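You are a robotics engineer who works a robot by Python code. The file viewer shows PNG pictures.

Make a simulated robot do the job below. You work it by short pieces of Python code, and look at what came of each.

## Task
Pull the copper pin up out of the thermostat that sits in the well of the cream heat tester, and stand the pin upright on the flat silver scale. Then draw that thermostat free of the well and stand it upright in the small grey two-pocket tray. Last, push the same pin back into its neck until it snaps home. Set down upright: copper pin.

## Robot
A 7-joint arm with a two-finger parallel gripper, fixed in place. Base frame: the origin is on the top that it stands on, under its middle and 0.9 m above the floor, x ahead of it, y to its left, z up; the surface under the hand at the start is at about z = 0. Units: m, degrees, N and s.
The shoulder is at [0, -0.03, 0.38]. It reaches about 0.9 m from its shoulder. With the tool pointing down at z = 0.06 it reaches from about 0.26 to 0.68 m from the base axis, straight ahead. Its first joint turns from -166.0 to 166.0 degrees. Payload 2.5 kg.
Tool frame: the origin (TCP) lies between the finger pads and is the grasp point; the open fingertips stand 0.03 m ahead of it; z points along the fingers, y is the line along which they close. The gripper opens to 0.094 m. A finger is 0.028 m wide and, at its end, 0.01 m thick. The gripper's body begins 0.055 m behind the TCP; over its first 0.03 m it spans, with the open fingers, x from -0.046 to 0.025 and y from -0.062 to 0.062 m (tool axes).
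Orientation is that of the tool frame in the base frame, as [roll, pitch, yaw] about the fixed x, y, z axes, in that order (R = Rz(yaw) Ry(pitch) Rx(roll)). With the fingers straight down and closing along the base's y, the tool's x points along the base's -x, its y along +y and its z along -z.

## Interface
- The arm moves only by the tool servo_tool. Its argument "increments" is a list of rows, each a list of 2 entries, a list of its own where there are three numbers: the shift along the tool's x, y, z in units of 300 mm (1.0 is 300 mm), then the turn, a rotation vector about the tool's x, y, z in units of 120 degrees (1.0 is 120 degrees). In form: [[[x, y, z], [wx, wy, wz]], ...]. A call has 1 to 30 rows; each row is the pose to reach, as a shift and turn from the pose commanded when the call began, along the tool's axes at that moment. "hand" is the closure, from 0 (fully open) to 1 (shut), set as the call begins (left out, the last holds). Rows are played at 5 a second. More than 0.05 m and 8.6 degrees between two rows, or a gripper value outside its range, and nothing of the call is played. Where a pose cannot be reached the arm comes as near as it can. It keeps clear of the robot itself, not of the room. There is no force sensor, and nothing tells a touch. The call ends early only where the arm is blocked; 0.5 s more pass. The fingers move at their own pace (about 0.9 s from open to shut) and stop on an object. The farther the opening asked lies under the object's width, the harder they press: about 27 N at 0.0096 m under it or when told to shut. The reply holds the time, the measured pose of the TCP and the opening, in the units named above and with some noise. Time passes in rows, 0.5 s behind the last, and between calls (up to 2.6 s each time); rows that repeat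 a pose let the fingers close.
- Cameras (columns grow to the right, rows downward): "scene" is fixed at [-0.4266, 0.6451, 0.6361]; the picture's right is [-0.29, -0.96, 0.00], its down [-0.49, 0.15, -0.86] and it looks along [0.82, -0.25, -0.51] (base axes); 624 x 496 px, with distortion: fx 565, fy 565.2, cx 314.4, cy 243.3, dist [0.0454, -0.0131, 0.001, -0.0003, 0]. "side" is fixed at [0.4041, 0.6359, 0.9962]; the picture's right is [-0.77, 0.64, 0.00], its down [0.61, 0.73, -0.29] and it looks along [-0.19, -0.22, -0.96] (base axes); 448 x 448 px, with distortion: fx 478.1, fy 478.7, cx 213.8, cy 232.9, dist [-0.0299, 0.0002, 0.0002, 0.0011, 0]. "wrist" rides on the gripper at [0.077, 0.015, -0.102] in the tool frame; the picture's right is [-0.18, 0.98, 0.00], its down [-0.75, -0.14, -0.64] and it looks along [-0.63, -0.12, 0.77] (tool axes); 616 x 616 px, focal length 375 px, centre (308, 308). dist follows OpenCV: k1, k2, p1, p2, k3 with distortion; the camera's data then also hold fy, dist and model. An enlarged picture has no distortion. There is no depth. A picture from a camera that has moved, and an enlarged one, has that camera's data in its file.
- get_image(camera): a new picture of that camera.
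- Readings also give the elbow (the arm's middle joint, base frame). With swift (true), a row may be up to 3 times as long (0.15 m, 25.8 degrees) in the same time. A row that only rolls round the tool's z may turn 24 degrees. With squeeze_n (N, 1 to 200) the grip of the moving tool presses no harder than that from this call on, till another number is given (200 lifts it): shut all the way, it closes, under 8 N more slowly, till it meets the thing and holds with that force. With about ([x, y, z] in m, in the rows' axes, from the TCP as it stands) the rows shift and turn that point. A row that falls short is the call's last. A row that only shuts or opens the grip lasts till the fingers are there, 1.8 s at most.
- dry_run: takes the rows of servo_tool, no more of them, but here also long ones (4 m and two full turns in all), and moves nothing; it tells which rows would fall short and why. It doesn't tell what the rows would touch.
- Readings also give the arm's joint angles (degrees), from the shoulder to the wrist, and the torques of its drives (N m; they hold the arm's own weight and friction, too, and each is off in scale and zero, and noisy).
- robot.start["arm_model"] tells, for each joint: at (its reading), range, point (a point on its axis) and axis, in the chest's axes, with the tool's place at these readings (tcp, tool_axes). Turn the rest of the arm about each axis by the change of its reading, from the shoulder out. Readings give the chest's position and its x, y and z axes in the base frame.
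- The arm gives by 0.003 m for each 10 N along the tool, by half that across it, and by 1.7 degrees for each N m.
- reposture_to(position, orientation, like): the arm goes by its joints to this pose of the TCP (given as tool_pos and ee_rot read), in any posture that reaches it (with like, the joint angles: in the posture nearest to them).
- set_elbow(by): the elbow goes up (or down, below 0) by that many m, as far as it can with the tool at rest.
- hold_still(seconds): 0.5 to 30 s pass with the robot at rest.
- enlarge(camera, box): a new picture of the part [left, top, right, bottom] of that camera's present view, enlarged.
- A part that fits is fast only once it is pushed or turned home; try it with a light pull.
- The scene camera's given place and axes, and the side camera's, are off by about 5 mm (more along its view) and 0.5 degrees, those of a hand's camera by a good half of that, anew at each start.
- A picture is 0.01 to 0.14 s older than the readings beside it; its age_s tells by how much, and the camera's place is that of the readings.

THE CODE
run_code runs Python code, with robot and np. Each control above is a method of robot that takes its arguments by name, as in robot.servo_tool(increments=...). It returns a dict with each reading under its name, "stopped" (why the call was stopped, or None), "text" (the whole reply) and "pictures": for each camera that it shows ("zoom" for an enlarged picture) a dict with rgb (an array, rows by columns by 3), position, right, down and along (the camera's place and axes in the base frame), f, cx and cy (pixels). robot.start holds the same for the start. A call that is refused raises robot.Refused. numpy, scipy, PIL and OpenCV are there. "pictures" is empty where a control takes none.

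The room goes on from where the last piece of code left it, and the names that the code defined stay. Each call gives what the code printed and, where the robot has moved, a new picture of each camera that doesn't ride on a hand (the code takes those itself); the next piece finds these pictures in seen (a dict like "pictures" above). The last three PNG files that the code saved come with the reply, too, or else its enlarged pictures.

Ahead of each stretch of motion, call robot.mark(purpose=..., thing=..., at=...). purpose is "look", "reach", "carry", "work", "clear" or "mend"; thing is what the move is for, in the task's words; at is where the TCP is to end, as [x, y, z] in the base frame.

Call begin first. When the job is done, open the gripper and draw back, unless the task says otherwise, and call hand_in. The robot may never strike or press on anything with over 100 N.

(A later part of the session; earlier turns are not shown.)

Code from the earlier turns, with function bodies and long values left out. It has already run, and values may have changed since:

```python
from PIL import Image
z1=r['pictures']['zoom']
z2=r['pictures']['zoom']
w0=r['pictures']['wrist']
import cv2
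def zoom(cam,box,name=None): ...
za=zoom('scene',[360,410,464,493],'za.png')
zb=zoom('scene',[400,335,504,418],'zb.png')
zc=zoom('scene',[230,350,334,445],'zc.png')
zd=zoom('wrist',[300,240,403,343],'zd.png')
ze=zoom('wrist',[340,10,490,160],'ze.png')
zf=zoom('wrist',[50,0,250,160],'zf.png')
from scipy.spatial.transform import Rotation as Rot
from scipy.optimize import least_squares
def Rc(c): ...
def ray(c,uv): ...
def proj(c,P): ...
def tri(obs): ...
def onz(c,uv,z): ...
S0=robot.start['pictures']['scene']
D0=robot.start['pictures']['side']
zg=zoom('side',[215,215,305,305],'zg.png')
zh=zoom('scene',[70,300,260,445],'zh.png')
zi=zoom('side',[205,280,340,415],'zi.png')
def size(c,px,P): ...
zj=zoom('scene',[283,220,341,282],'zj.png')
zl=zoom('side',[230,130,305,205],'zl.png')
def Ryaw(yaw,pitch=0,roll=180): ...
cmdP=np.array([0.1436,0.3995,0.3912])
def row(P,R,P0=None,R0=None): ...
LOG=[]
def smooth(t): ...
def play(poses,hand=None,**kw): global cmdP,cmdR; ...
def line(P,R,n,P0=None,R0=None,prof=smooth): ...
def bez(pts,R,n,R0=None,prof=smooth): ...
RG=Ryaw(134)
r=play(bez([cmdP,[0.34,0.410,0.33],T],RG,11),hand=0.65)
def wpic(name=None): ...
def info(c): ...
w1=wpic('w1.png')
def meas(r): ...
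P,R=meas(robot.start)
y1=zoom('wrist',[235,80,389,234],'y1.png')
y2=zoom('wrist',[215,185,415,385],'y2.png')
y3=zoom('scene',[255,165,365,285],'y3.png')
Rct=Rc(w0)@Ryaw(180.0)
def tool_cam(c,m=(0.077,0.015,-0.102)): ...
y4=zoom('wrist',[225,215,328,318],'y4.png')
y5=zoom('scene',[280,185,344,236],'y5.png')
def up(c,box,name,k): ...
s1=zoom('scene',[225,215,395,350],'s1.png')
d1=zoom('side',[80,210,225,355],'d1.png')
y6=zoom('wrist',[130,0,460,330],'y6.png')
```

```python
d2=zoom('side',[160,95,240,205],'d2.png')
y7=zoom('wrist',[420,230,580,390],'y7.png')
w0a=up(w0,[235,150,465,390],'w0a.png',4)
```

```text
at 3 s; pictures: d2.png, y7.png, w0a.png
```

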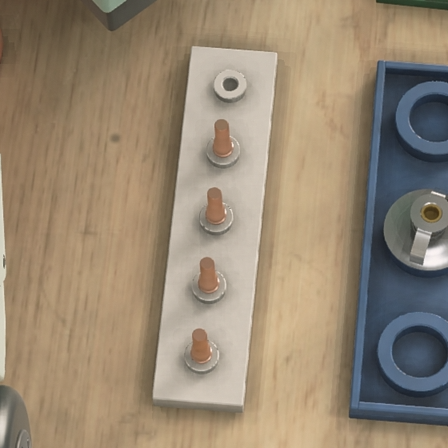

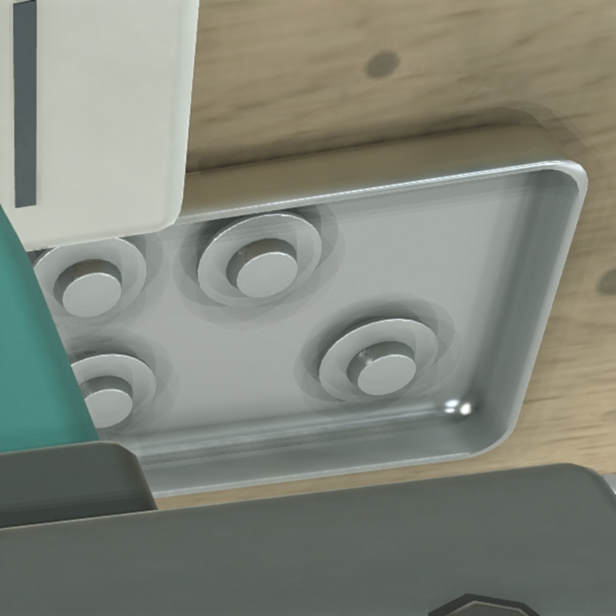

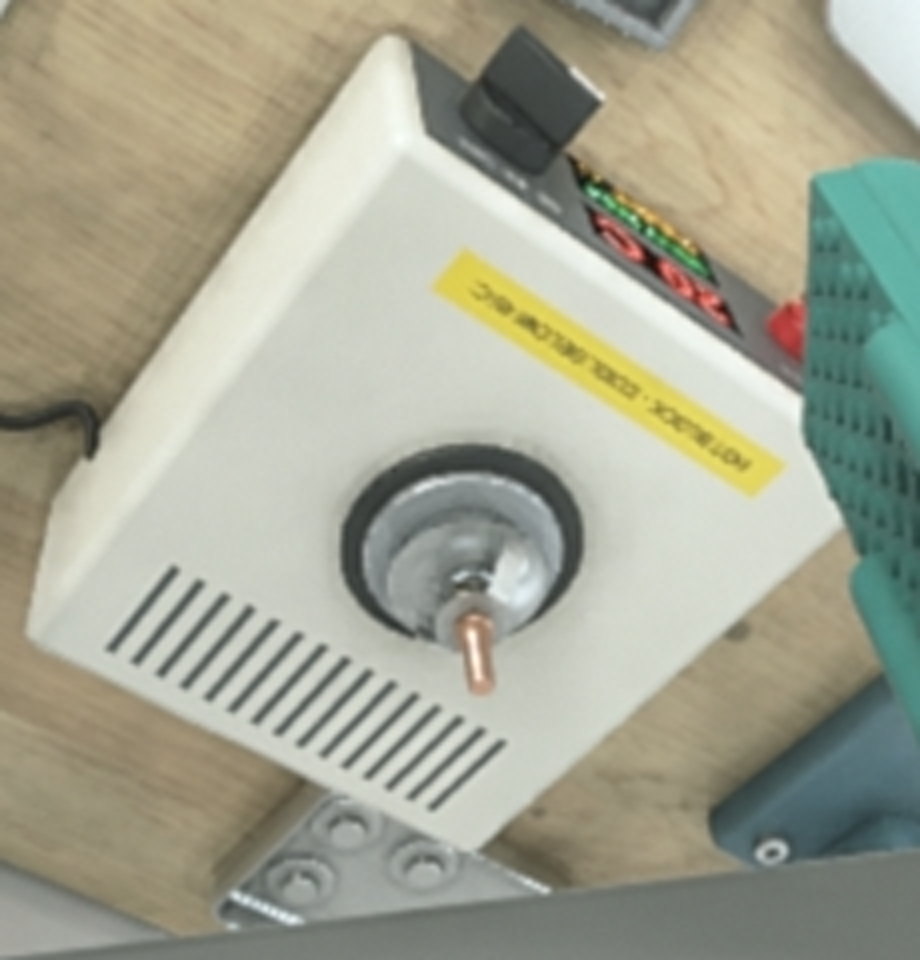

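```python
# views: key -> 'S','D' or wrist index
HAND={0:meas(robot.start),1:meas(LOG[0]['r'])}
WC={0:w0,1:w1}
OPEN={0:0.0941,1:0.0326}
OBS=[]
def ob(name,*l):
    for k,c,uv in l: OBS.append((name,k,c,np.array(uv,float)))
ob('pintop',('S',z1,(307.5,119)),('D',z2,(202.5,189)),(0,zd,(331,488)),(1,y1,(295.5,536.5)))
ob('LfC',('S',s1,(356,316)),(1,y6,(26,33)),(0,w0a,(465,249)),('D',d1,(367,102)))
ob('LbC',('S',s1,(371,297)),(1,y6,(53,105)),(0,w0a,(432,290)))
ob('LfH',('S',s1,(103,231)),(0,w0a,(785,466)),('D',d1,(349,305)))
ob('LbH',('S',s1,(120,215)),(0,w0a,(753,497)),('D',d1,(323,302)))
ob('V1f',('S',s1,(254,92)),(1,y6,(553.5,430)),('D',d1,(117,290)),(0,zd,(366,568)))
ob('V1b',('S',s1,(295,52)),(1,y7,(25,206)),('D',d1,(45,285)),(0,w0a,(434,808)))
ob('V2f',('S',s1,(510,164)),(0,w0a,(175,568)))
ob('V2b',('S',s1,(543,121)),(0,w0a,(112,650)))
ob('dA',(1,y7,(386,374)),('S',y5,(104,341)))
ob('dB',(1,y7,(266,274)),(0,w0a,(424,866)))
ob('dC',(1,y7,(92,295)),(0,w0a,(348,829)))
ob('p1',('S',zb,(139,87)),('D',d2,(199,335)),(0,zf,(518,412)))
ob('p2',('S',zb,(299,141)),('D',d2,(207,263)),(0,zf,(408,340)))
ob('p3',('S',zb,(465,198)),('D',d2,(214,194)),(0,zf,(291,263)))
ob('p4',('D',d2,(221,125)),(0,zf,(164,180)))
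ob('pk1',('S',zc,(369.5,126)),('D',zg,(137,206)),(0,ze,(223,456)))
ob('pk2',('S',zc,(265,303)),('D',zg,(306,200)),(0,ze,(390,184)))
ob('T',('S',zh,(95,216)),('D',zi,(303.5,383)))
ob('ds1',('S',zh,(123,180)),('D',zi,(260,395)),(0,w0,(608,189)))
ob('ds2',('S',zh,(156,198)),('D',zi,(264,354)),(0,w0,(600,177)))
ob('ds3',('S',zh,(251,130)),('D',zi,(164,336)),(0,w0,(556,207)))
ob('Hex',('S',zh,(458,305)),('D',zi,(252,74)),(0,w0,(507,102)))
ob('bp',('S',za,(246,62)),('D',zl,(108,305)),(0,w0,(264,15)))
ob('n1',('S',za,(134,203)),('D',zl,(310,296)))
ob('n2',('S',za,(566,97)),('D',zl,(125,103)))
ob('n3',('S',za,(464,344)),('D',zl,(318,118)))
# finger corners: (hand index, sx, sy, cam key, pic, uv)
FO=[(1,1,1,'S',y5,(167,287)),(1,-1,1,'S',y5,(251,226)),(1,1,-1,'S',y5,(350,338)),
    (1,1,-1,1,y2,(137,122)),(1,1,1,1,y2,(420,71)),(1,-1,-1,1,y4,(310,402)),
    (0,1,-1,0,w0,(181.3,238.5)),(0,1,1,0,w0,(437.7,193.7)),(0,-1,-1,0,w0,(206.9,289.7)),(0,-1,1,0,w0,(435.7,255.7))]
M0=np.array([0.077,0.015,-0.102]);RM0=Rc(w0)@Ryaw(180.0)
BASEF={'S':565.,'D':478.}
def rv(v): return Rot.from_rotvec(v).as_matrix()
def normxy(c,uv):
    o,d=ray(c,uv);q=Rc(c)@d;return q[:2]/q[2]
def bundle(verbose=True):
    names=sorted({o[0] for o in OBS});hk=sorted(HAND)
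    X0={n:tri([(c,uv) for m,k,c,uv in OBS if m==n])[0] for n in names}
    ob_=[(names.index(n),k,normxy(c,uv),max(0.25/BASEF.get(k,375.),1.0/c['f'])) for n,k,c,uv in OBS]
    fo_=[(h,sx,sy,k,normxy(c,uv),max(0.5/BASEF.get(k,375.),1.2/c['f'])) for h,sx,sy,k,c,uv in FO]
    nh=len(hk)
    def unpack(x):
        cams={}
        for i,(k,c) in enumerate((('S',S0),('D',D0))):
            cams[k]=(c['position']+x[6*i:6*i+3],rv(x[6*i+3:6*i+6])@Rc(c))
        m=M0+x[12:15];Rm=rv(x[15:18])@RM0
        mg=M0+x[18:21]
        fin=np.array([0.013,0.001,0.03])+x[21:24]
        hands={}
        for j,h in enumerate(hk):
            c=WC[h];Rh=Rc(c).T@RM0;Ph=c['position']-Rh@mg
            e=x[24+6*j:30+6*j];Rh=rv(e[3:])@Rh;Ph=Ph+e[:3]
            hands[h]=(Ph,Rh);cams[h]=(Ph+Rh@m,Rm@Rh.T)
        X=x[24+6*nh:].reshape(-1,3)
        return cams,hands,m,Rm,mg,fin,X
    def res(x):
        cams,hands,m,Rm,mg,fin,X=unpack(x);o=[]
        for i,k,xy,s in ob_:
            q=cams[k][1]@(X[i]-cams[k][0]);o+=list((q[:2]/q[2]-xy)/s)
        for h,sx,sy,k,xy,s in fo_:
            Pw=hands[h][0]+hands[h][1]@np.array([sx*fin[0],sy*(OPEN[h]/2+fin[1]),fin[2]])
            q=cams[k][1]@(Pw-cams[k][0]);o+=list((q[:2]/q[2]-xy)/s)
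        dg=np.radians(1)
        o+=list(x[0:3]/0.005)+list(x[3:6]/(0.5*dg))+list(x[6:9]/0.005)+list(x[9:12]/(0.5*dg))+list(x[12:15]/0.003)+list(x[15:18]/(0.3*dg))+list(x[18:21]/0.003)+list(x[21:24]/np.array([0.002,0.001,0.001]))
        for j,h in enumerate(hk):
            e=x[24+6*j:30+6*j];o+=list(e[:3]/0.0007)+list(e[3:]/(0.12*dg))
            o+=list((hands[h][0]-HAND[h][0])/0.001)
        return np.array(o)
    x0=np.r_[np.zeros(24+6*nh),np.array([X0[n] for n in names]).ravel()]
    sol=least_squares(res,x0,loss='soft_l1',f_scale=2.0,x_scale=0.001)
    cams,hands,m,Rm,mg,fin,X=unpack(sol.x)
    rr=res(sol.x)
    if verbose:
        print('cost',sol.cost,len(rr))
        print('S',sol.x[:3],np.degrees(sol.x[3:6]),'D',sol.x[6:9],np.degrees(sol.x[9:12]))
        print('mount',m,np.degrees(sol.x[15:18]),'given',mg,'fin',fin)
        for j,h in enumerate(hk): print(h,hands[h][0],Rot.from_matrix(hands[h][1]).as_euler('xyz',degrees=True),'meas',HAND[h][0],'e',sol.x[24+6*j:27+6*j]*1000,np.degrees(sol.x[27+6*j:30+6*j]))
        for i,(n,k,c,uv) in enumerate(OBS):
            if np.abs(rr[2*i:2*i+2]).max()>2.5: print('big',n,k,rr[2*i:2*i+2])
        n0=2*len(OBS)
        for i,f_ in enumerate(FO):
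            if np.abs(rr[n0+2*i:n0+2*i+2]).max()>2: print('bigF',f_[:4],rr[n0+2*i:n0+2*i+2])
    return dict(cams=cams,hands=hands,m=m,Rm=Rm,mg=mg,fin=fin,X=dict(zip(names,X)),x=sol.x)
B=bundle()
for n,p in B['X'].items(): print(n,p)
Ph,Rh=B['hands'][1];print('pin in tool',Rh.T@(B['X']['pintop']-Ph))
```

```text
cost 45.36679564782871 212
S [ 0.0095 -0.0005 -0.0089] [-0.1003 -0.1564  0.6021] D [ 0.0018 -0.0006  0.0047] [ 0.0012 -0.2566 -0.1487]
mount [ 0.0754  0.0132 -0.0984] [0.0098 0.1351 0.1242] given [ 0.0779  0.0123 -0.1008] fin [0.0135 0.001  0.0295]
0 [0.1426 0.3996 0.3912] [179.9973   0.192  179.9723] meas [0.1436 0.3995 0.3911] e [0.1011 0.5469 0.182 ] [ 0.0026 -0.192  -0.0277]
1 [0.3675 0.4129 0.2242] [-179.769    -0.1003  134.1126] meas [0.3664 0.4136 0.2243] e [-0.3142 -0.2292 -0.1174] [0.0721 0.2013 0.1314]
big ds1 0 [ 0.3645 -2.725 ]
big bp 0 [ 0.6115 -2.6024]
bigF (0, -1, -1, 0) [0.0828 2.0415]
Hex [0.201  0.613  0.0186]
LbC [0.2737 0.4135 0.0958]
LbH [0.3643 0.505  0.096 ]
LfC [0.2626 0.4243 0.0958]
LfH [0.354  0.5151 0.0958]
T [0.3014 0.7671 0.021 ]
V1b [0.488  0.3867 0.0967]
V1f [0.457  0.4177 0.096 ]
V2b [0.3891 0.2877 0.0965]
V2f [0.3593 0.3169 0.0948]
bp [0.0747 0.3661 0.0147]
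dA [0.6762 0.3687 0.0151]
dB [0.6266 0.3711 0.0055]
dC [0.5893 0.3398 0.0088]
ds1 [0.3257 0.7554 0.0194]
ds2 [0.3083 0.7403 0.0196]
ds3 [0.3461 0.6951 0.0195]
n1 [0.0242 0.4172 0.0418]
n2 [0.0244 0.3156 0.0418]
n3 [-0.0266  0.3663  0.0414]
p1 [0.1679 0.2908 0.0448]
p2 [0.1382 0.2613 0.0453]
p3 [0.1089 0.2317 0.045 ]
p4 [0.0796 0.2026 0.0462]
pintop [0.3665 0.4121 0.165 ]
pk1 [0.1979 0.4885 0.0184]
pk2 [0.1411 0.5325 0.0185]
pin in tool [-0.0001 -0.001   0.0593]
at 3 s; pictures: none, as the robot has not moved
```

```python
def addview(r,name=None):
    k=max(HAND)+1
    HAND[k]=meas(r);WC[k]=wpic(name);OPEN[k]=r['opening'];return k
G1=np.array([0.3665,0.4110,0.1798])
r=play(line(G1,RG,5))
k=addview(r);print(k,info(WC[k]))
def handpose(k):
    c=WC[k];Rh=Rc(c).T@RM0;return c['position']-Rh@B['mg'],Rh
print(handpose(k)[0],Rot.from_matrix(handpose(k)[1]).as_euler('xyz',degrees=True))
x1=zoom('wrist',[220,130,400,310],'x1.png')
x2=zoom('scene',[270,205,354,285],'x2.png')
```

```text
time_s: 4.1
tool_pos: [0.3662, 0.412, 0.1793]
ee_rot: [-179.8, 0.1, 134.1]
opening: 0.0326
joint angles: [-51.6, 52.0, -2.1, 80.5, 2.1, 47.7, 94.8]
joint torques: [1.52, -29.19, -0.01, -3.34, -0.09, -0.32, 0.25]
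elbow: [0.1951, 0.2159, 0.5753]
joints allow a turn about the tool's z of: [110.0, -310.0]
chest position: [0.0005, 0.0003, 0.38]
chest axes: [[1.0, 0.0, 0.0], [0.0, 1.0, 0.0], [0.0, 0.0, 1.0]]
cmd [0.3665 0.411  0.1798] [180.   0. 134.] stopped None
2 {'position': array([0.3223, 0.4768, 0.2803]), 'right': array([ 0.8339,  0.552 , -0.0026]), 'down': array([ 0.4236, -0.6369,  0.6441]), 'along': array([ 0.354 , -0.5383, -0.7649]), 'f': 375.0, 'cx': 308.0, 'cy': 308.0, 'age_s': 0.018}
[0.3676 0.412  0.1796] [-179.8648    0.0744  134.0721]
at 4 s; pictures: scene, side, x1.png, x2.png
```

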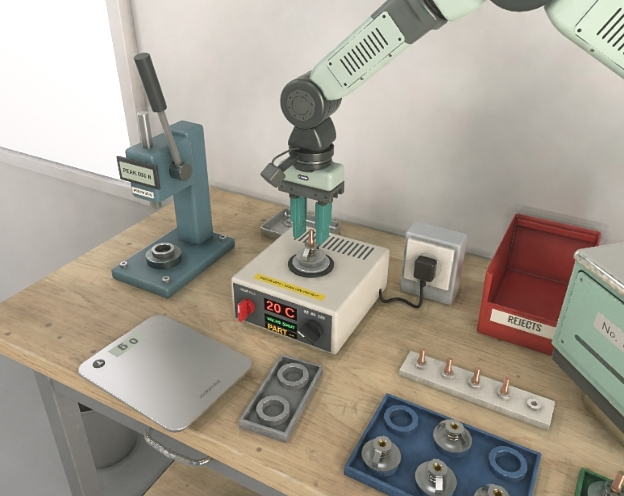

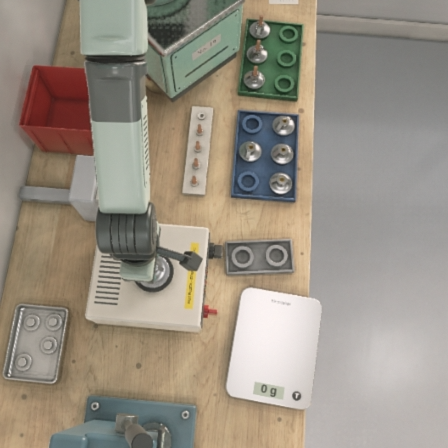

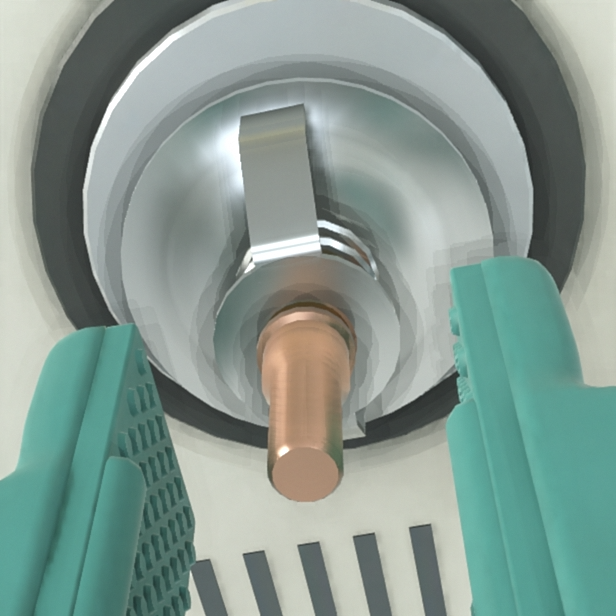

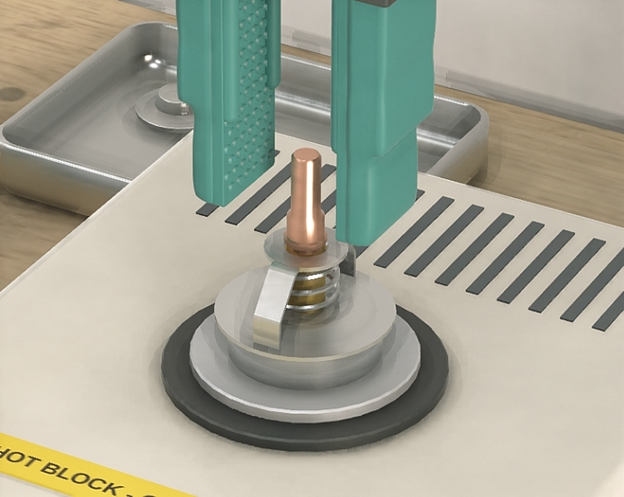

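```python
ob('pintop',(2,x1,(305.5,473)))
FO+= [(2,1,1,'S',x2,(222,207)),(2,-1,1,'S',x2,(274,170)),(2,1,-1,'S',x2,(337,241))]
B=bundle()
Ph,Rh=B['hands'][2];print('pin in tool',Rh.T@(B['X']['pintop']-Ph),B['X']['pintop'])
def tcam(c):
    d=dict(c);d['position']=B['m'];d['right'],d['down'],d['along']=B['Rm'];return d
def fixc(c,k):
    d=dict(c);d['position']=B['cams'][k][0];d['right'],d['down'],d['along']=B['cams'][k][1];return d
print(onz(tcam(x1),(305.5,473),0.0145))
print(onz(tcam(x1),(135,324),0.0295),onz(tcam(x1),(452,268),0.0295))
x3=zoom('wrist',[258,180,361,283],'x3.png')
```

```text
cost 47.442482601301734 229
S [ 0.0095 -0.0008 -0.0091] [-0.1089 -0.1423  0.5987] D [ 0.0014 -0.0009  0.0043] [-0.0027 -0.272  -0.1356]
mount [ 0.0754  0.0132 -0.0985] [0.0021 0.1277 0.1265] given [ 0.0776  0.0126 -0.1009] fin [0.0135 0.001  0.0295]
0 [0.1424 0.3995 0.3911] [179.987    0.1937 179.9778] meas [0.1436 0.3995 0.3911] e [0.1643 0.7426 0.1969] [ 0.013  -0.1937 -0.0222]
1 [0.367  0.4129 0.2243] [-179.7516   -0.1049  134.1117] meas [0.3664 0.4136 0.2243] e [-0.3646 -0.2836  0.0402] [0.0634 0.217  0.1305]
2 [0.367  0.412  0.1793] [-179.8616    0.0677  134.074 ] meas [0.3662 0.412  0.1793] e [-0.1229 -0.0026 -0.1775] [0.0026 0.007  0.002 ]
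big ds1 0 [ 0.3361 -2.7163]
big bp 0 [ 0.6175 -2.6168]
pin in tool [ 0.0009 -0.0006  0.0141] [0.366  0.4121 0.1652]
[ 0.0006 -0.0007  0.0145]
[ 0.0134 -0.0174  0.0295] [0.0136 0.0176 0.0295]
at 4 s; pictures: x3.png
```

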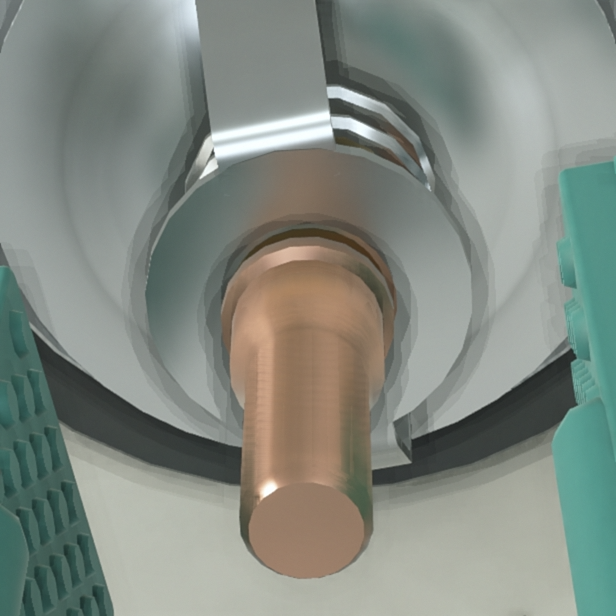

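```python
G1b=G1+RG@np.array([0.0,-0.0007,0])
r=play([(G1b,RG)]*3,hand=1.0)
k=addview(r);print(k,handpose(k)[0],Rot.from_matrix(handpose(k)[1]).as_euler('xyz',degrees=True))
g1=zoom('wrist',[258,180,361,283],'g1.png')
g2=zoom('scene',[270,205,354,285],'g2.png')
```

```text
time_s: 5.2
tool_pos: [0.3663, 0.4118, 0.1798]
ee_rot: [-179.8, -0.1, 134.2]
opening: 0.0069
joint angles: [-51.7, 51.8, -2.1, 80.9, 2.1, 47.6, 94.8]
joint torques: [1.27, -27.99, 0.63, -3.33, -0.03, -0.24, 0.38]
elbow: [0.1945, 0.2125, 0.5782]
joints allow a turn about the tool's z of: [110.0, -310.0]
chest position: [0.0005, 0.0003, 0.38]
chest axes: [[1.0, 0.0, 0.0], [0.0, 1.0, 0.0], [0.0, 0.0, 1.0]]
cmd [0.366  0.4105 0.1798] [180.   0. 134.] stopped None
3 [0.3673 0.4123 0.1799] [-179.8982   -0.0151  134.1759]
at 5 s; pictures: scene, side, g1.png, g2.png
```

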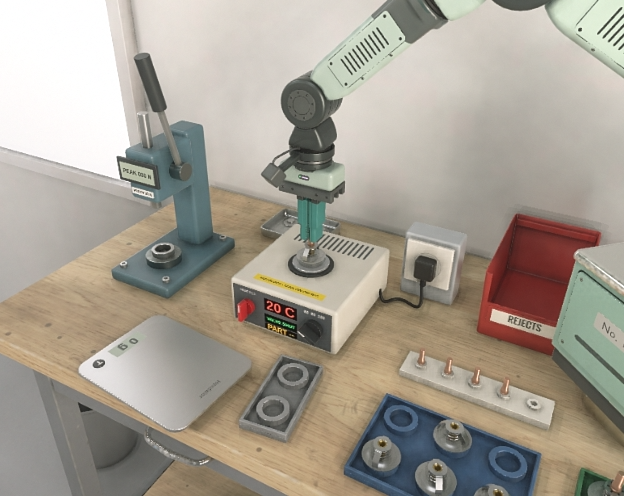

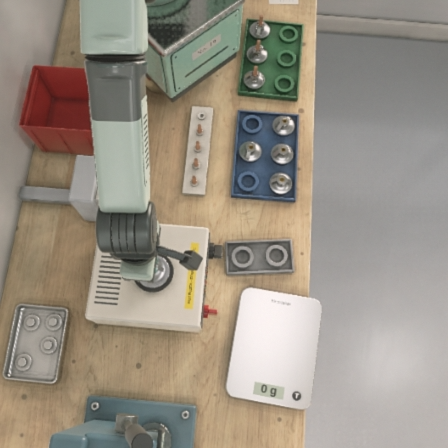

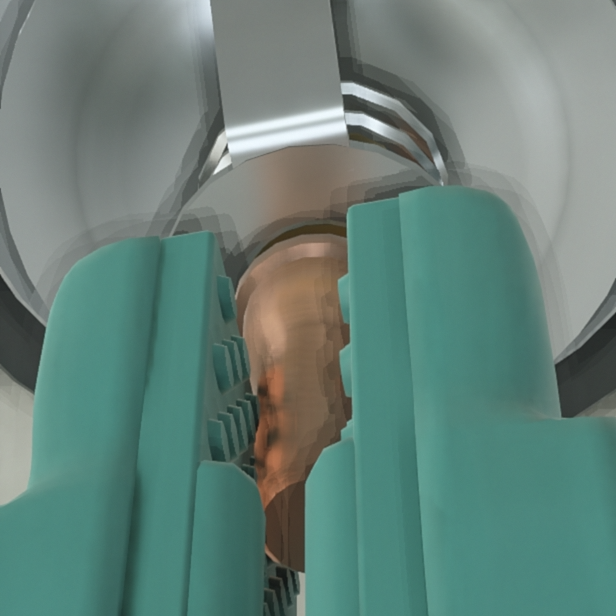

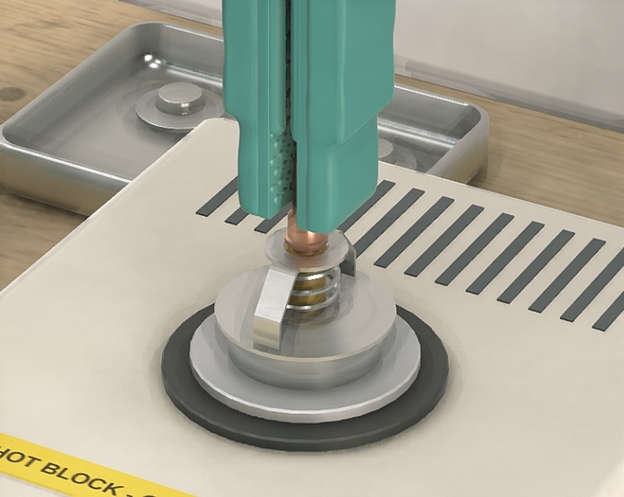

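```python
robot.mark(purpose='work',thing='copper pin',at=list(G1b+[0,0,0.045]))
r=play(line(G1b+[0,0,0.045],RG,10,prof=lambda t: smooth(t**1.4)))
k=addview(r);print(k,handpose(k)[0],Rot.from_matrix(handpose(k)[1]).as_euler('xyz',degrees=True))
h1=zoom('wrist',[258,130,361,233],'h1.png')
h2=zoom('scene',[265,190,359,280],'h2.png')
h3=zoom('wrist',[258,180,361,283],'h3.png')
```

```text
time_s: 7.5
tool_pos: [0.3671, 0.4103, 0.2252]
ee_rot: [-179.8, 0.1, 134.1]
opening: 0.0069
joint angles: [-51.7, 47.5, -2.4, 80.4, 2.1, 52.3, 94.6]
joint torques: [1.69, -27.54, 0.87, -3.96, -0.02, -0.25, 0.34]
elbow: [0.1837, 0.2016, 0.601]
joints allow a turn about the tool's z of: [110.0, -310.0]
chest position: [0.0005, 0.0003, 0.38]
chest axes: [[1.0, 0.0, 0.0], [0.0, 1.0, 0.0], [0.0, 0.0, 1.0]]
cmd [0.366  0.4105 0.2248] [180.   0. 134.] stopped None
4 [0.3679 0.4107 0.2247] [-179.9061    0.0476  134.1086]
at 8 s; pictures: scene, side, h1.png, h2.png, h3.png
```

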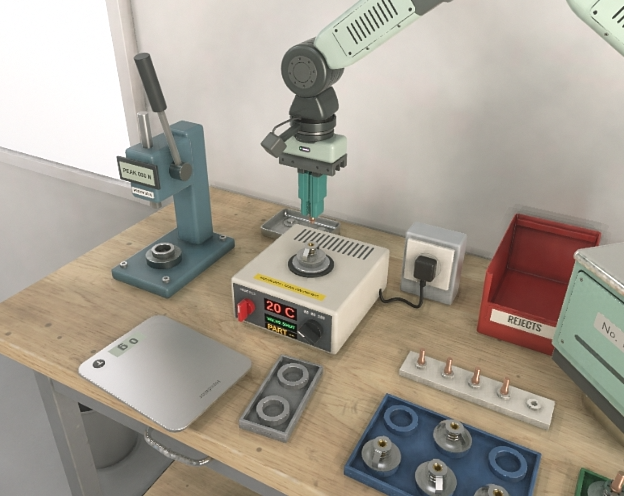

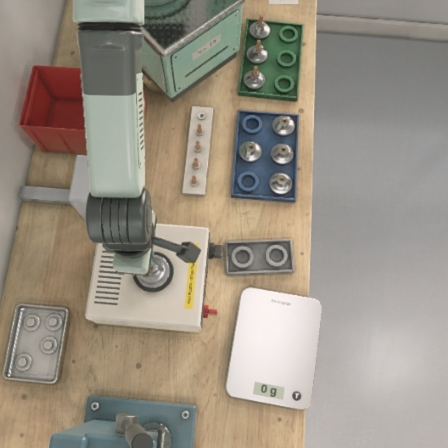

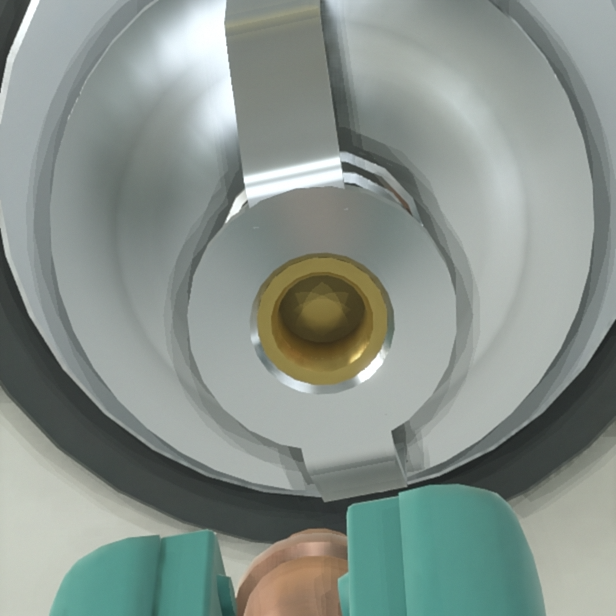

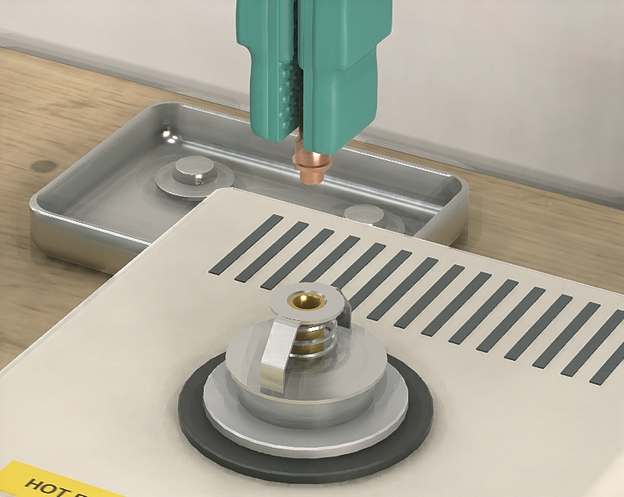

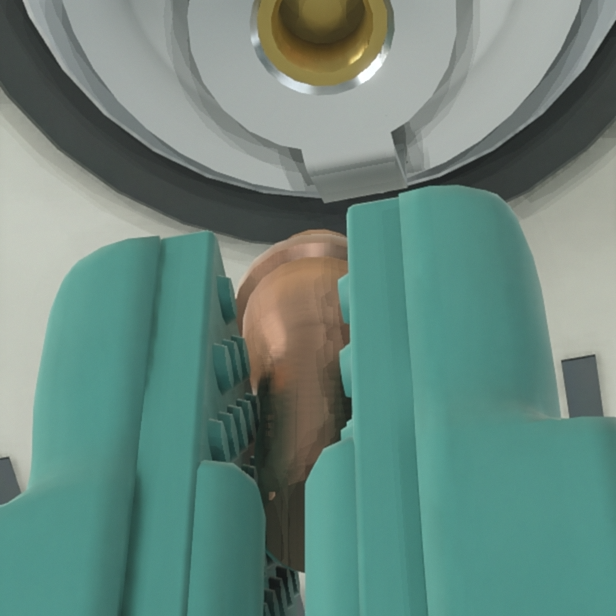

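```python
h4=zoom('scene',[292,200,332,232],'h4.png');print(info(h4))
h5=zoom('scene',[290,232,334,268],'h5.png');print(info(h5))
for xy in [(0.24,0.592),(0.243,0.60),(0.25,0.605)]:
    rows=[row([xy[0],xy[1],0.15],RG),row([xy[0],xy[1],0.065],RG)]
    print(xy,robot.dry_run(increments=rows)['text'])
for uv in [(125,22),(392,68),(347,435),(66,382),(232,222)]:
    print(uv,onz(fixc(zi,'D'),uv,0.0195))
```

```text
{'position': array([-0.4266,  0.6451,  0.6361]), 'right': array([-0.2885, -0.9575,  0.    ]), 'down': array([-0.4924,  0.1484, -0.8576]), 'along': array([ 0.8212, -0.2474, -0.5143]), 'f': 8757.9, 'cx': 348.7, 'cy': 671.3, 'age_s': 0.039}
{'position': array([-0.4266,  0.6451,  0.6361]), 'right': array([-0.2885, -0.9575,  0.    ]), 'down': array([-0.4924,  0.1484, -0.8576]), 'along': array([ 0.8212, -0.2474, -0.5143]), 'f': 7797.9, 'cx': 345.2, 'cy': 155.4, 'age_s': 0.039}
(0.24, 0.592) every row is in reach
(0.243, 0.6) every row is in reach
(0.25, 0.605) every row is in reach
(125, 22) [0.2397 0.5372 0.0195]
(392, 68) [0.1313 0.6663 0.0195]
(347, 435) [0.3008 0.8044 0.0195]
(66, 382) [0.4073 0.6763 0.0195]
(232, 222) [0.2707 0.6713 0.0195]
at 8 s; pictures: scene, side, h4.png, h5.png
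```

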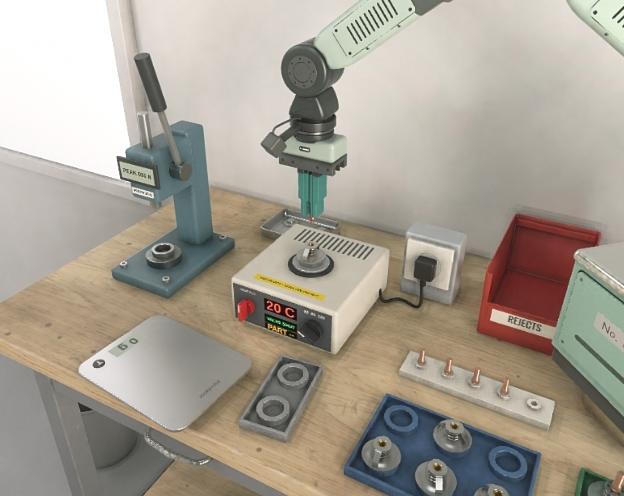

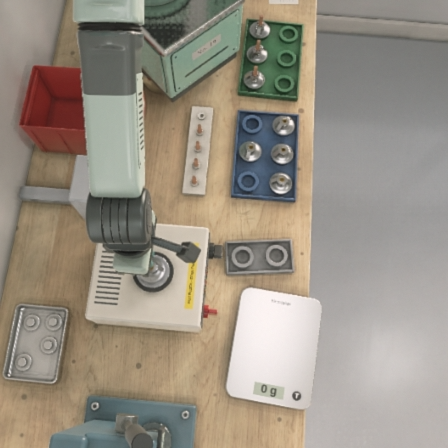

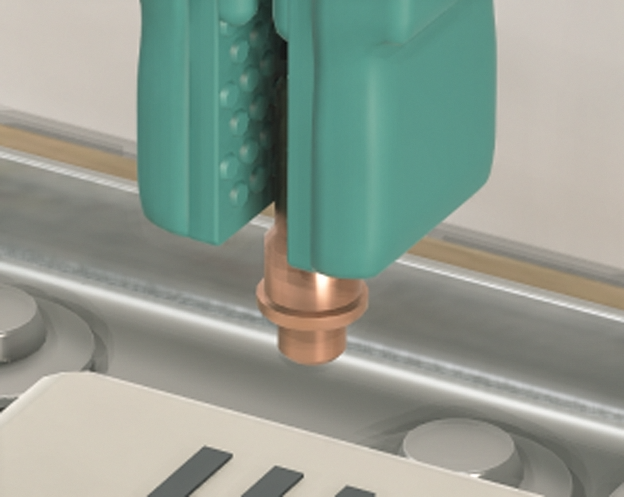

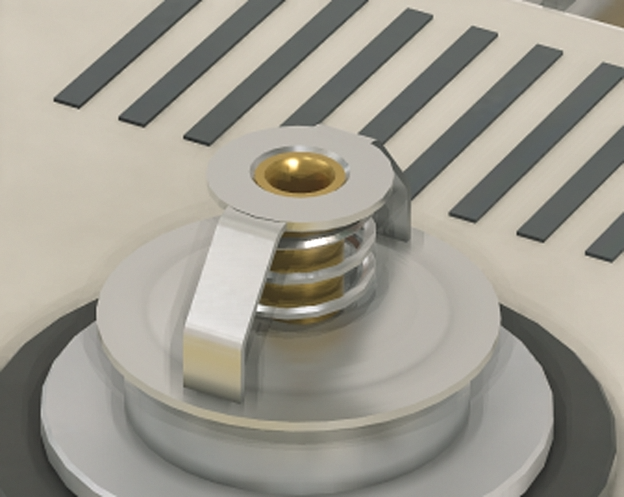

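```python
def onaxis(c,uv,xy):
    o,d=ray(c,uv)
    t=((np.array(xy)-o[:2])@d[:2])/(d[:2]@d[:2]);P=o+t*d
    n=np.array([-d[1],d[0]])/np.linalg.norm(d[:2])
    return P[2],(P[:2]-xy)@n
AX=B['X']['pintop'][:2].copy()
print('foot',onaxis(fixc(h4,'S'),(311.5,350),AX))
print('collar top/bot',onaxis(fixc(h4,'S'),(312.5,294),AX),onaxis(fixc(h4,'S'),(312.5,304),AX))
print('neck top',onaxis(fixc(h5,'S'),(300,172),AX))
print('flange top',onaxis(fixc(h5,'S'),(298,316),AX))
print('home collar', onaxis(fixc(zj,'S'),(304,192),AX),'top',onaxis(fixc(zj,'S'),(305,79),AX))
Ph,Rh=handpose(4)
for uv,s in (((218,245),(1,1)),((289,266),(1,-1)),((275,203),(-1,1))):
    Pw=Ph+Rh@np.array([s[0]*0.0135,s[1]*0.0045,0.0295]);print(onaxis(fixc(h4,'S'),uv,Pw[:2]),Pw)
```

```text
foot (np.float64(0.17908631213890513), np.float64(-0.001642119899097876))
collar top/bot (np.float64(0.18584642655843975), np.float64(-0.0016936601375489287)) (np.float64(0.18464317974508948), np.float64(-0.0017034071646966997))
neck top (np.float64(0.1369315899277153), np.float64(-0.0005057431230390523))
flange top (np.float64(0.11618719055360904), np.float64(-0.0004090562809255958))
home collar (np.float64(0.13794588694402493), np.float64(-0.000303788969898838)) top (np.float64(0.165204290743646), np.float64(-0.00031603502688302407))
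(np.float64(0.1955066675048897), np.float64(-0.0014050148446133589)) [0.3617 0.4235 0.1951]
(np.float64(0.1954618126390728), np.float64(-0.0010109267714421214)) [0.3553 0.4172 0.1952]
(np.float64(0.1881433601117783), np.float64(0.005975440539353115)) [0.3805 0.4041 0.1952]
at 8 s; pictures: none, as the robot has not moved
```

```python
SP=np.array([0.239,0.596,0.072])
robot.mark(purpose='carry',thing='copper pin',at=[0.239,0.596,0.065])
path=bez([cmdP,[0.27,0.55,0.2248],[0.239,0.596,0.19],SP],RG,14)
print(np.array([p for p,_ in path]))
r=play(path)
k=addview(r,'w5.png');print(k,handpose(k)[0],Rot.from_matrix(handpose(k)[1]).as_euler('xyz',degrees=True))
uv=proj(fixc(S0,'S'),[0.239,0.596,0.03])[0];print(uv)
i1=zoom('scene',[int(uv[0]-30),int(uv[1]-24),int(uv[0]+30),int(uv[1]+24)],'i1.png')
i2=zoom('wrist',[258,160,361,263],'i2.png')
```

```text
[[0.3634 0.4143 0.2248]
 [0.356  0.425  0.2247]
 [0.3448 0.4414 0.2241]
 [0.3304 0.4623 0.2228]
 [0.3137 0.4866 0.2197]
 [0.2957 0.5128 0.2139]
 [0.2776 0.5392 0.2034]
 [0.2614 0.563  0.1859]
 [0.2497 0.5803 0.1614]
 [0.2432 0.5899 0.1342]
 [0.2403 0.5941 0.1094]
 [0.2393 0.5956 0.0896]
 [0.239  0.596  0.0766]
 [0.239  0.596  0.072 ]]
time_s: 10.7
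tool_pos: [0.239, 0.5966, 0.0722]
ee_rot: [179.9, -0.1, 134.0]
opening: 0.0069
joint angles: [-70.0, 81.1, -3.0, 37.8, 3.4, 61.0, 113.8]
joint torques: [1.49, -34.06, 0.2, -3.58, 0.0, -0.32, 0.39]
elbow: [0.1243, 0.311, 0.4002]
joints allow a turn about the tool's z of: [60.0, -300.0]
chest position: [0.0005, 0.0003, 0.38]
chest axes: [[1.0, 0.0, 0.0], [0.0, 1.0, 0.0], [0.0, 0.0, 1.0]]
cmd [0.239 0.596 0.072] [180.   0. 134.] stopped None
5 [0.2403 0.5956 0.0704] [179.87    -0.0664 134.2459]
[217.0402 363.7524]
at 11 s; pictures: scene, side, w5.png, i1.png, i2.png
```

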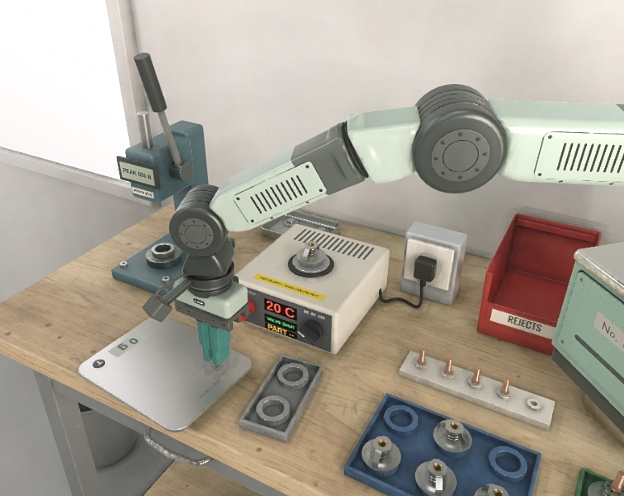

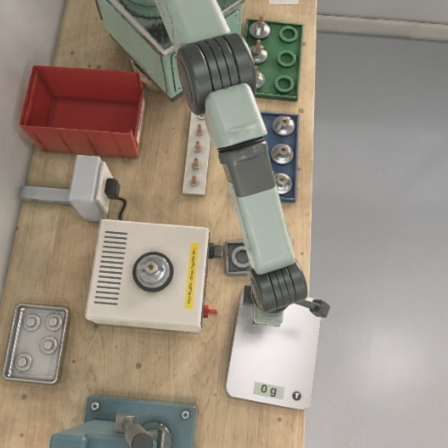

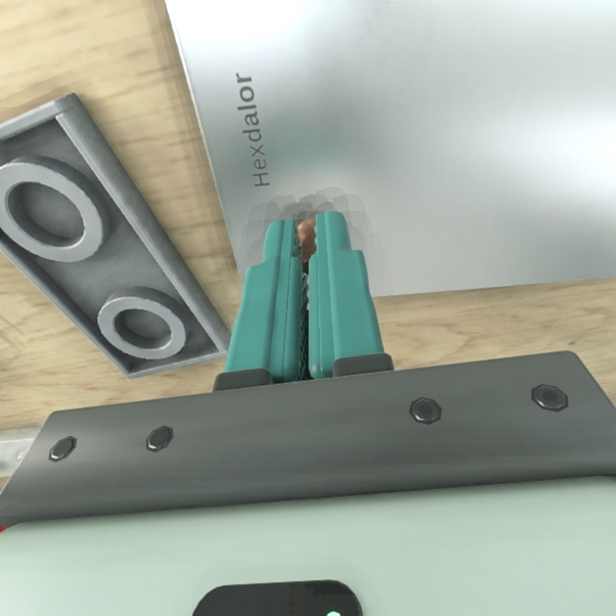

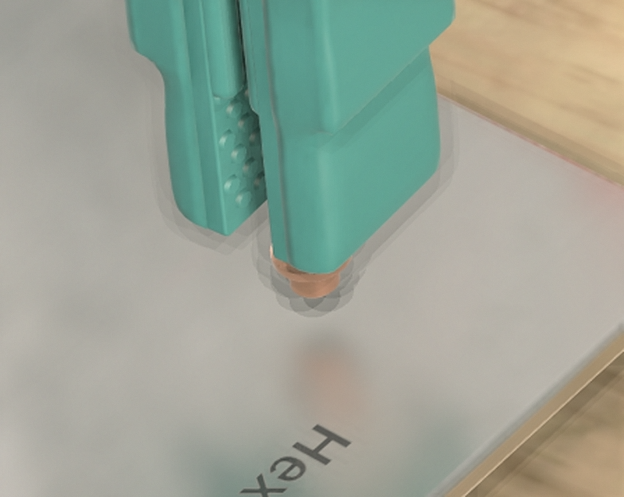

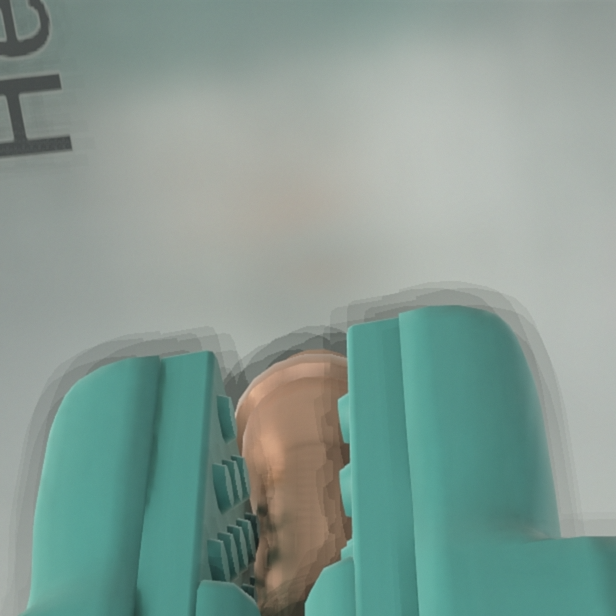

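```python
i3=zoom('wrist',[0,140,250,390],'i3.png')
i4=zoom('wrist',[195,60,335,200],'i4.png')
i5=zoom('scene',[185,355,245,405],'i5.png')
```

```text
at 11 s; pictures: i3.png, i4.png, i5.png
```

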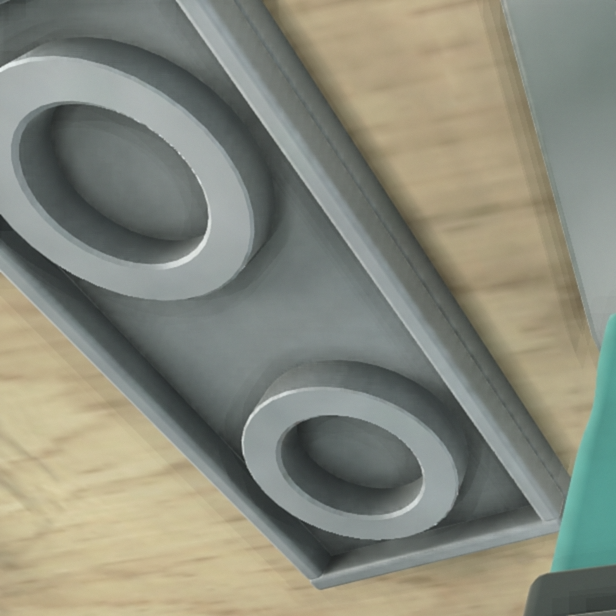

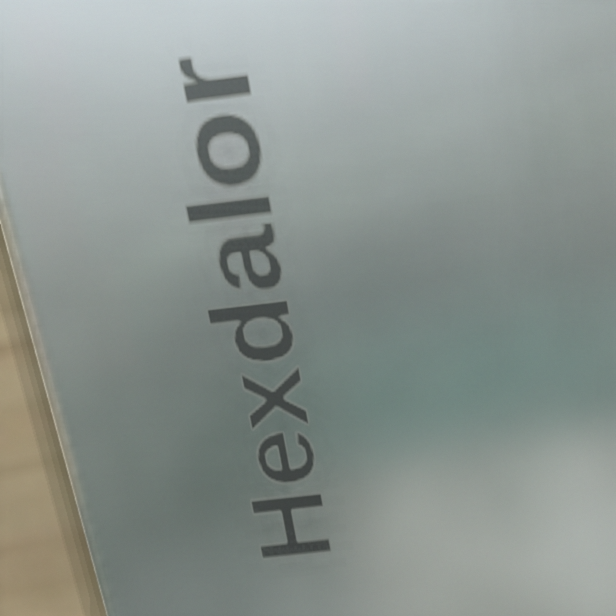

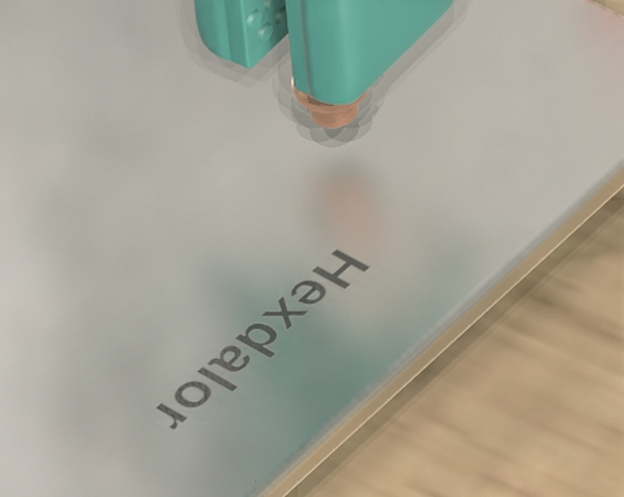

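```python
ob('o',(5,i4,(228,150)),('S',i5,(193,394)))
ob('H1b',(5,i4,(330,545)),('S',i5,(335,251)))
ob('H1t',(5,i4,(262,552)),('S',i5,(367,268)))
ob('rb',(5,i4,(249,85)),('S',i5,(159,405)))
ob('dt',(5,i4,(209,316)),('S',i5,(272,356)))
ob('pk1',(5,i3,(353,466)))
ob('neck',(4,h1,(322,318)),('S',h5,(300,172)))
ob('foot5',('S',i1,(316,283)),(5,i2,(322,410)))
OBS[:]=[o for o in OBS if o[0] not in('foot5',) and not(o[0]=='bp' and o[1]==0)]
FO+=[(5,1,1,'S',i1,(226,235)),(5,1,-1,'S',i1,(273,252)),(4,1,1,'S',h4,(218,245)),(4,1,-1,'S',h4,(289,266))]
OPEN[4]=OPEN[5]=OPEN[3]=0.0072
B=bundle()
for n in ['o','H1b','H1t','rb','dt','Hex','ds1','ds2','ds3','pk1','pk2','neck','pintop']: print(n,B['X'][n])
for h,c,uv in((4,h4,(311.5,350)),(5,i1,(316,283))):
    Ph,Rh=B['hands'][h];Pw=Ph+Rh@np.array([0.0007,0,0.046]);print(h,Ph,onaxis(fixc(c,'S'),uv,Pw[:2]))
```

```text
cost 51.22034754677145 288
S [ 0.0079  0.001  -0.0105] [-0.2456 -0.212   0.6194] D [0.0009 0.     0.0051] [ 0.0198 -0.1958 -0.2239]
mount [ 0.0754  0.0134 -0.0982] [0.0956 0.1821 0.0896] given [ 0.0773  0.0129 -0.1006] fin [0.0135 0.001  0.0295]
0 [0.1421 0.3997 0.391 ] [ 179.9798    0.1947 -179.9919] meas [0.1436 0.3995 0.3911] e [ 0.1094  1.1913 -0.203 ] [ 0.0202 -0.1947  0.0081]
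1 [0.3671 0.4131 0.2243] [-179.8228   -0.0695  134.1373] meas [0.3664 0.4136 0.2243] e [ 0.1396 -0.1253 -0.2261] [0.0874 0.1412 0.1561]
2 [0.3672 0.4121 0.1795] [-179.8654    0.0701  134.0747] meas [0.3662 0.412  0.1793] e [ 0.4355  0.1514 -0.3878] [0.0035 0.0026 0.0026]
3 [0.3667 0.4121 0.1801] [-179.8982   -0.0151  134.1759] meas [0.3663 0.4118 0.1798] e [-0.1909 -0.1673 -0.1388] [-0.  0.  0.]
4 [0.3673 0.41   0.2252] [-179.8802    0.0686  134.1094] meas [0.3671 0.4103 0.2252] e [-0.2155 -0.7144  0.1785] [-0.0331  0.004   0.0007]
5 [0.2389 0.5959 0.0717] [179.9005  -0.0833 134.171 ] meas [0.239  0.5966 0.0722] e [-0.9605  0.2838  1.041 ] [-0.0092  0.0337 -0.0748]
big ds1 0 [ 0.2389 -2.7819]
o [0.1927 0.6239 0.0187]
H1b [0.2158 0.6    0.0186]
H1t [0.2108 0.596  0.0188]
rb [0.1919 0.6289 0.0186]
dt [0.1972 0.6118 0.0186]
Hex [0.2012 0.6131 0.0179]
ds1 [0.3261 0.7556 0.0189]
ds2 [0.3086 0.7404 0.019 ]
ds3 [0.3465 0.6952 0.0191]
pk1 [0.1982 0.4885 0.0176]
pk2 [0.1412 0.5327 0.0179]
neck [0.3663 0.4119 0.1366]
pintop [0.3663 0.4121 0.165 ]
4 [0.3673 0.41   0.2252] (np.float64(0.17837446988634625), np.float64(1.2872490554586145e-05))
5 [0.2389 0.5959 0.0717] (np.float64(0.024832449605368123), np.float64(-0.0002871983321913248))
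at 11 s; pictures: none, as the robot has not moved
```

```python
SP2=np.array([0.239,0.596,0.0657])
r=play(line(SP2,RG,4))
j1=zoom('scene',[187,339,247,387],'j1.png')
j2=zoom('side',[240,365,315,415],'j2.png')
j3=zoom('wrist',[258,160,361,263],'j3.png')
```

```text
time_s: 11.7
tool_pos: [0.2382, 0.5962, 0.0654]
ee_rot: [179.9, -0.1, 134.2]
opening: 0.0069
joint angles: [-70.0, 81.9, -3.0, 37.1, 3.4, 60.9, 113.8]
joint torques: [0.99, -33.6, 0.15, -3.77, -0.06, -0.36, 0.38]
elbow: [0.1244, 0.3147, 0.3971]
joints allow a turn about the tool's z of: [60.0, -300.0]
chest position: [0.0005, 0.0003, 0.38]
chest axes: [[1.0, 0.0, 0.0], [0.0, 1.0, 0.0], [0.0, 0.0, 1.0]]
cmd [0.239  0.596  0.0657] [180.   0. 134.] stopped None
at 12 s; pictures: scene, side, j1.png, j2.png, j3.png
```

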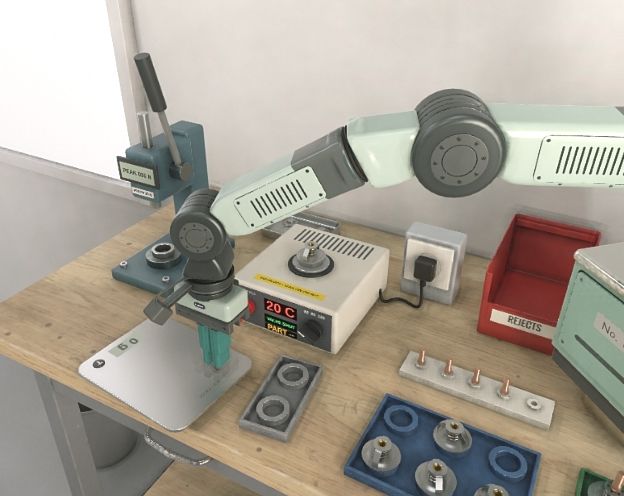

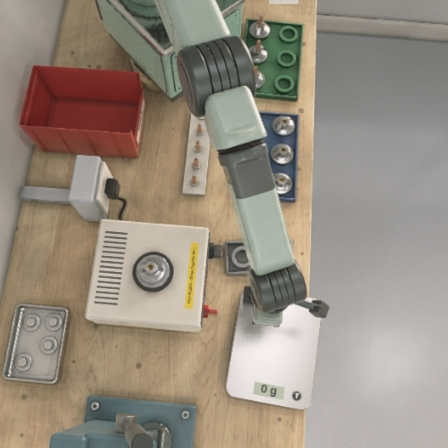

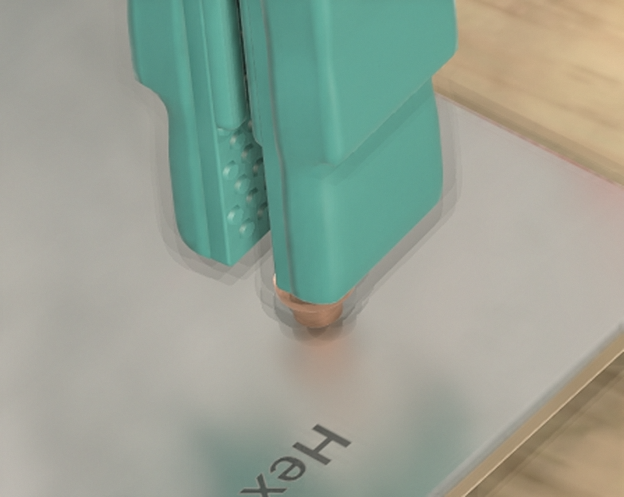

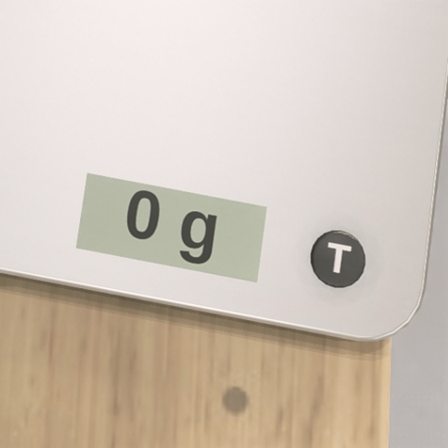

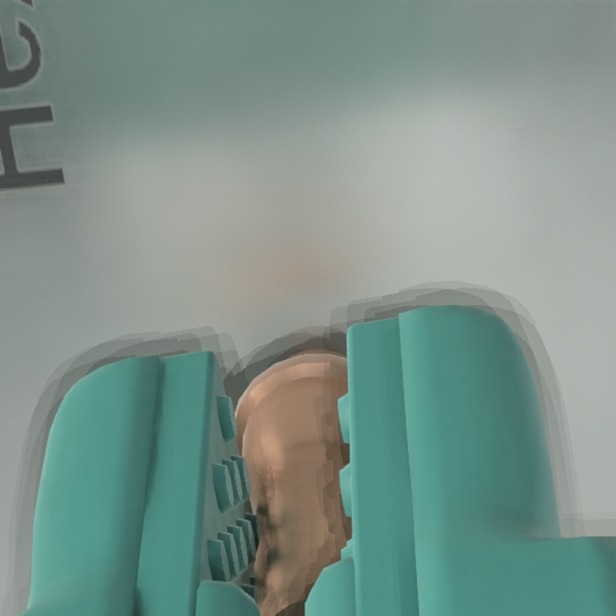

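```python
SP3=np.array([0.239,0.596,0.0649])
r=play(line(SP3,RG,2))
j1b=zoom('scene',[187,339,247,387],'j1.png')
j2=zoom('side',[240,365,315,415],'j2.png')
j3b=zoom('wrist',[258,160,361,263],'j3.png')
```

```text
time_s: 12.2
tool_pos: [0.2382, 0.5962, 0.0654]
ee_rot: [179.9, -0.1, 134.2]
opening: 0.0069
joint angles: [-70.0, 81.9, -3.0, 37.1, 3.4, 60.9, 113.8]
joint torques: [1.4, -32.93, 0.77, -4.0, -0.03, -0.26, 0.34]
elbow: [0.1244, 0.3147, 0.3971]
joints allow a turn about the tool's z of: [60.0, -300.0]
chest position: [0.0005, 0.0003, 0.38]
chest axes: [[1.0, 0.0, 0.0], [0.0, 1.0, 0.0], [0.0, 0.0, 1.0]]
cmd [0.239  0.596  0.0649] [180.   0. 134.] stopped None
at 12 s; pictures: scene, side, j1.png, j2.png, j3.png
```

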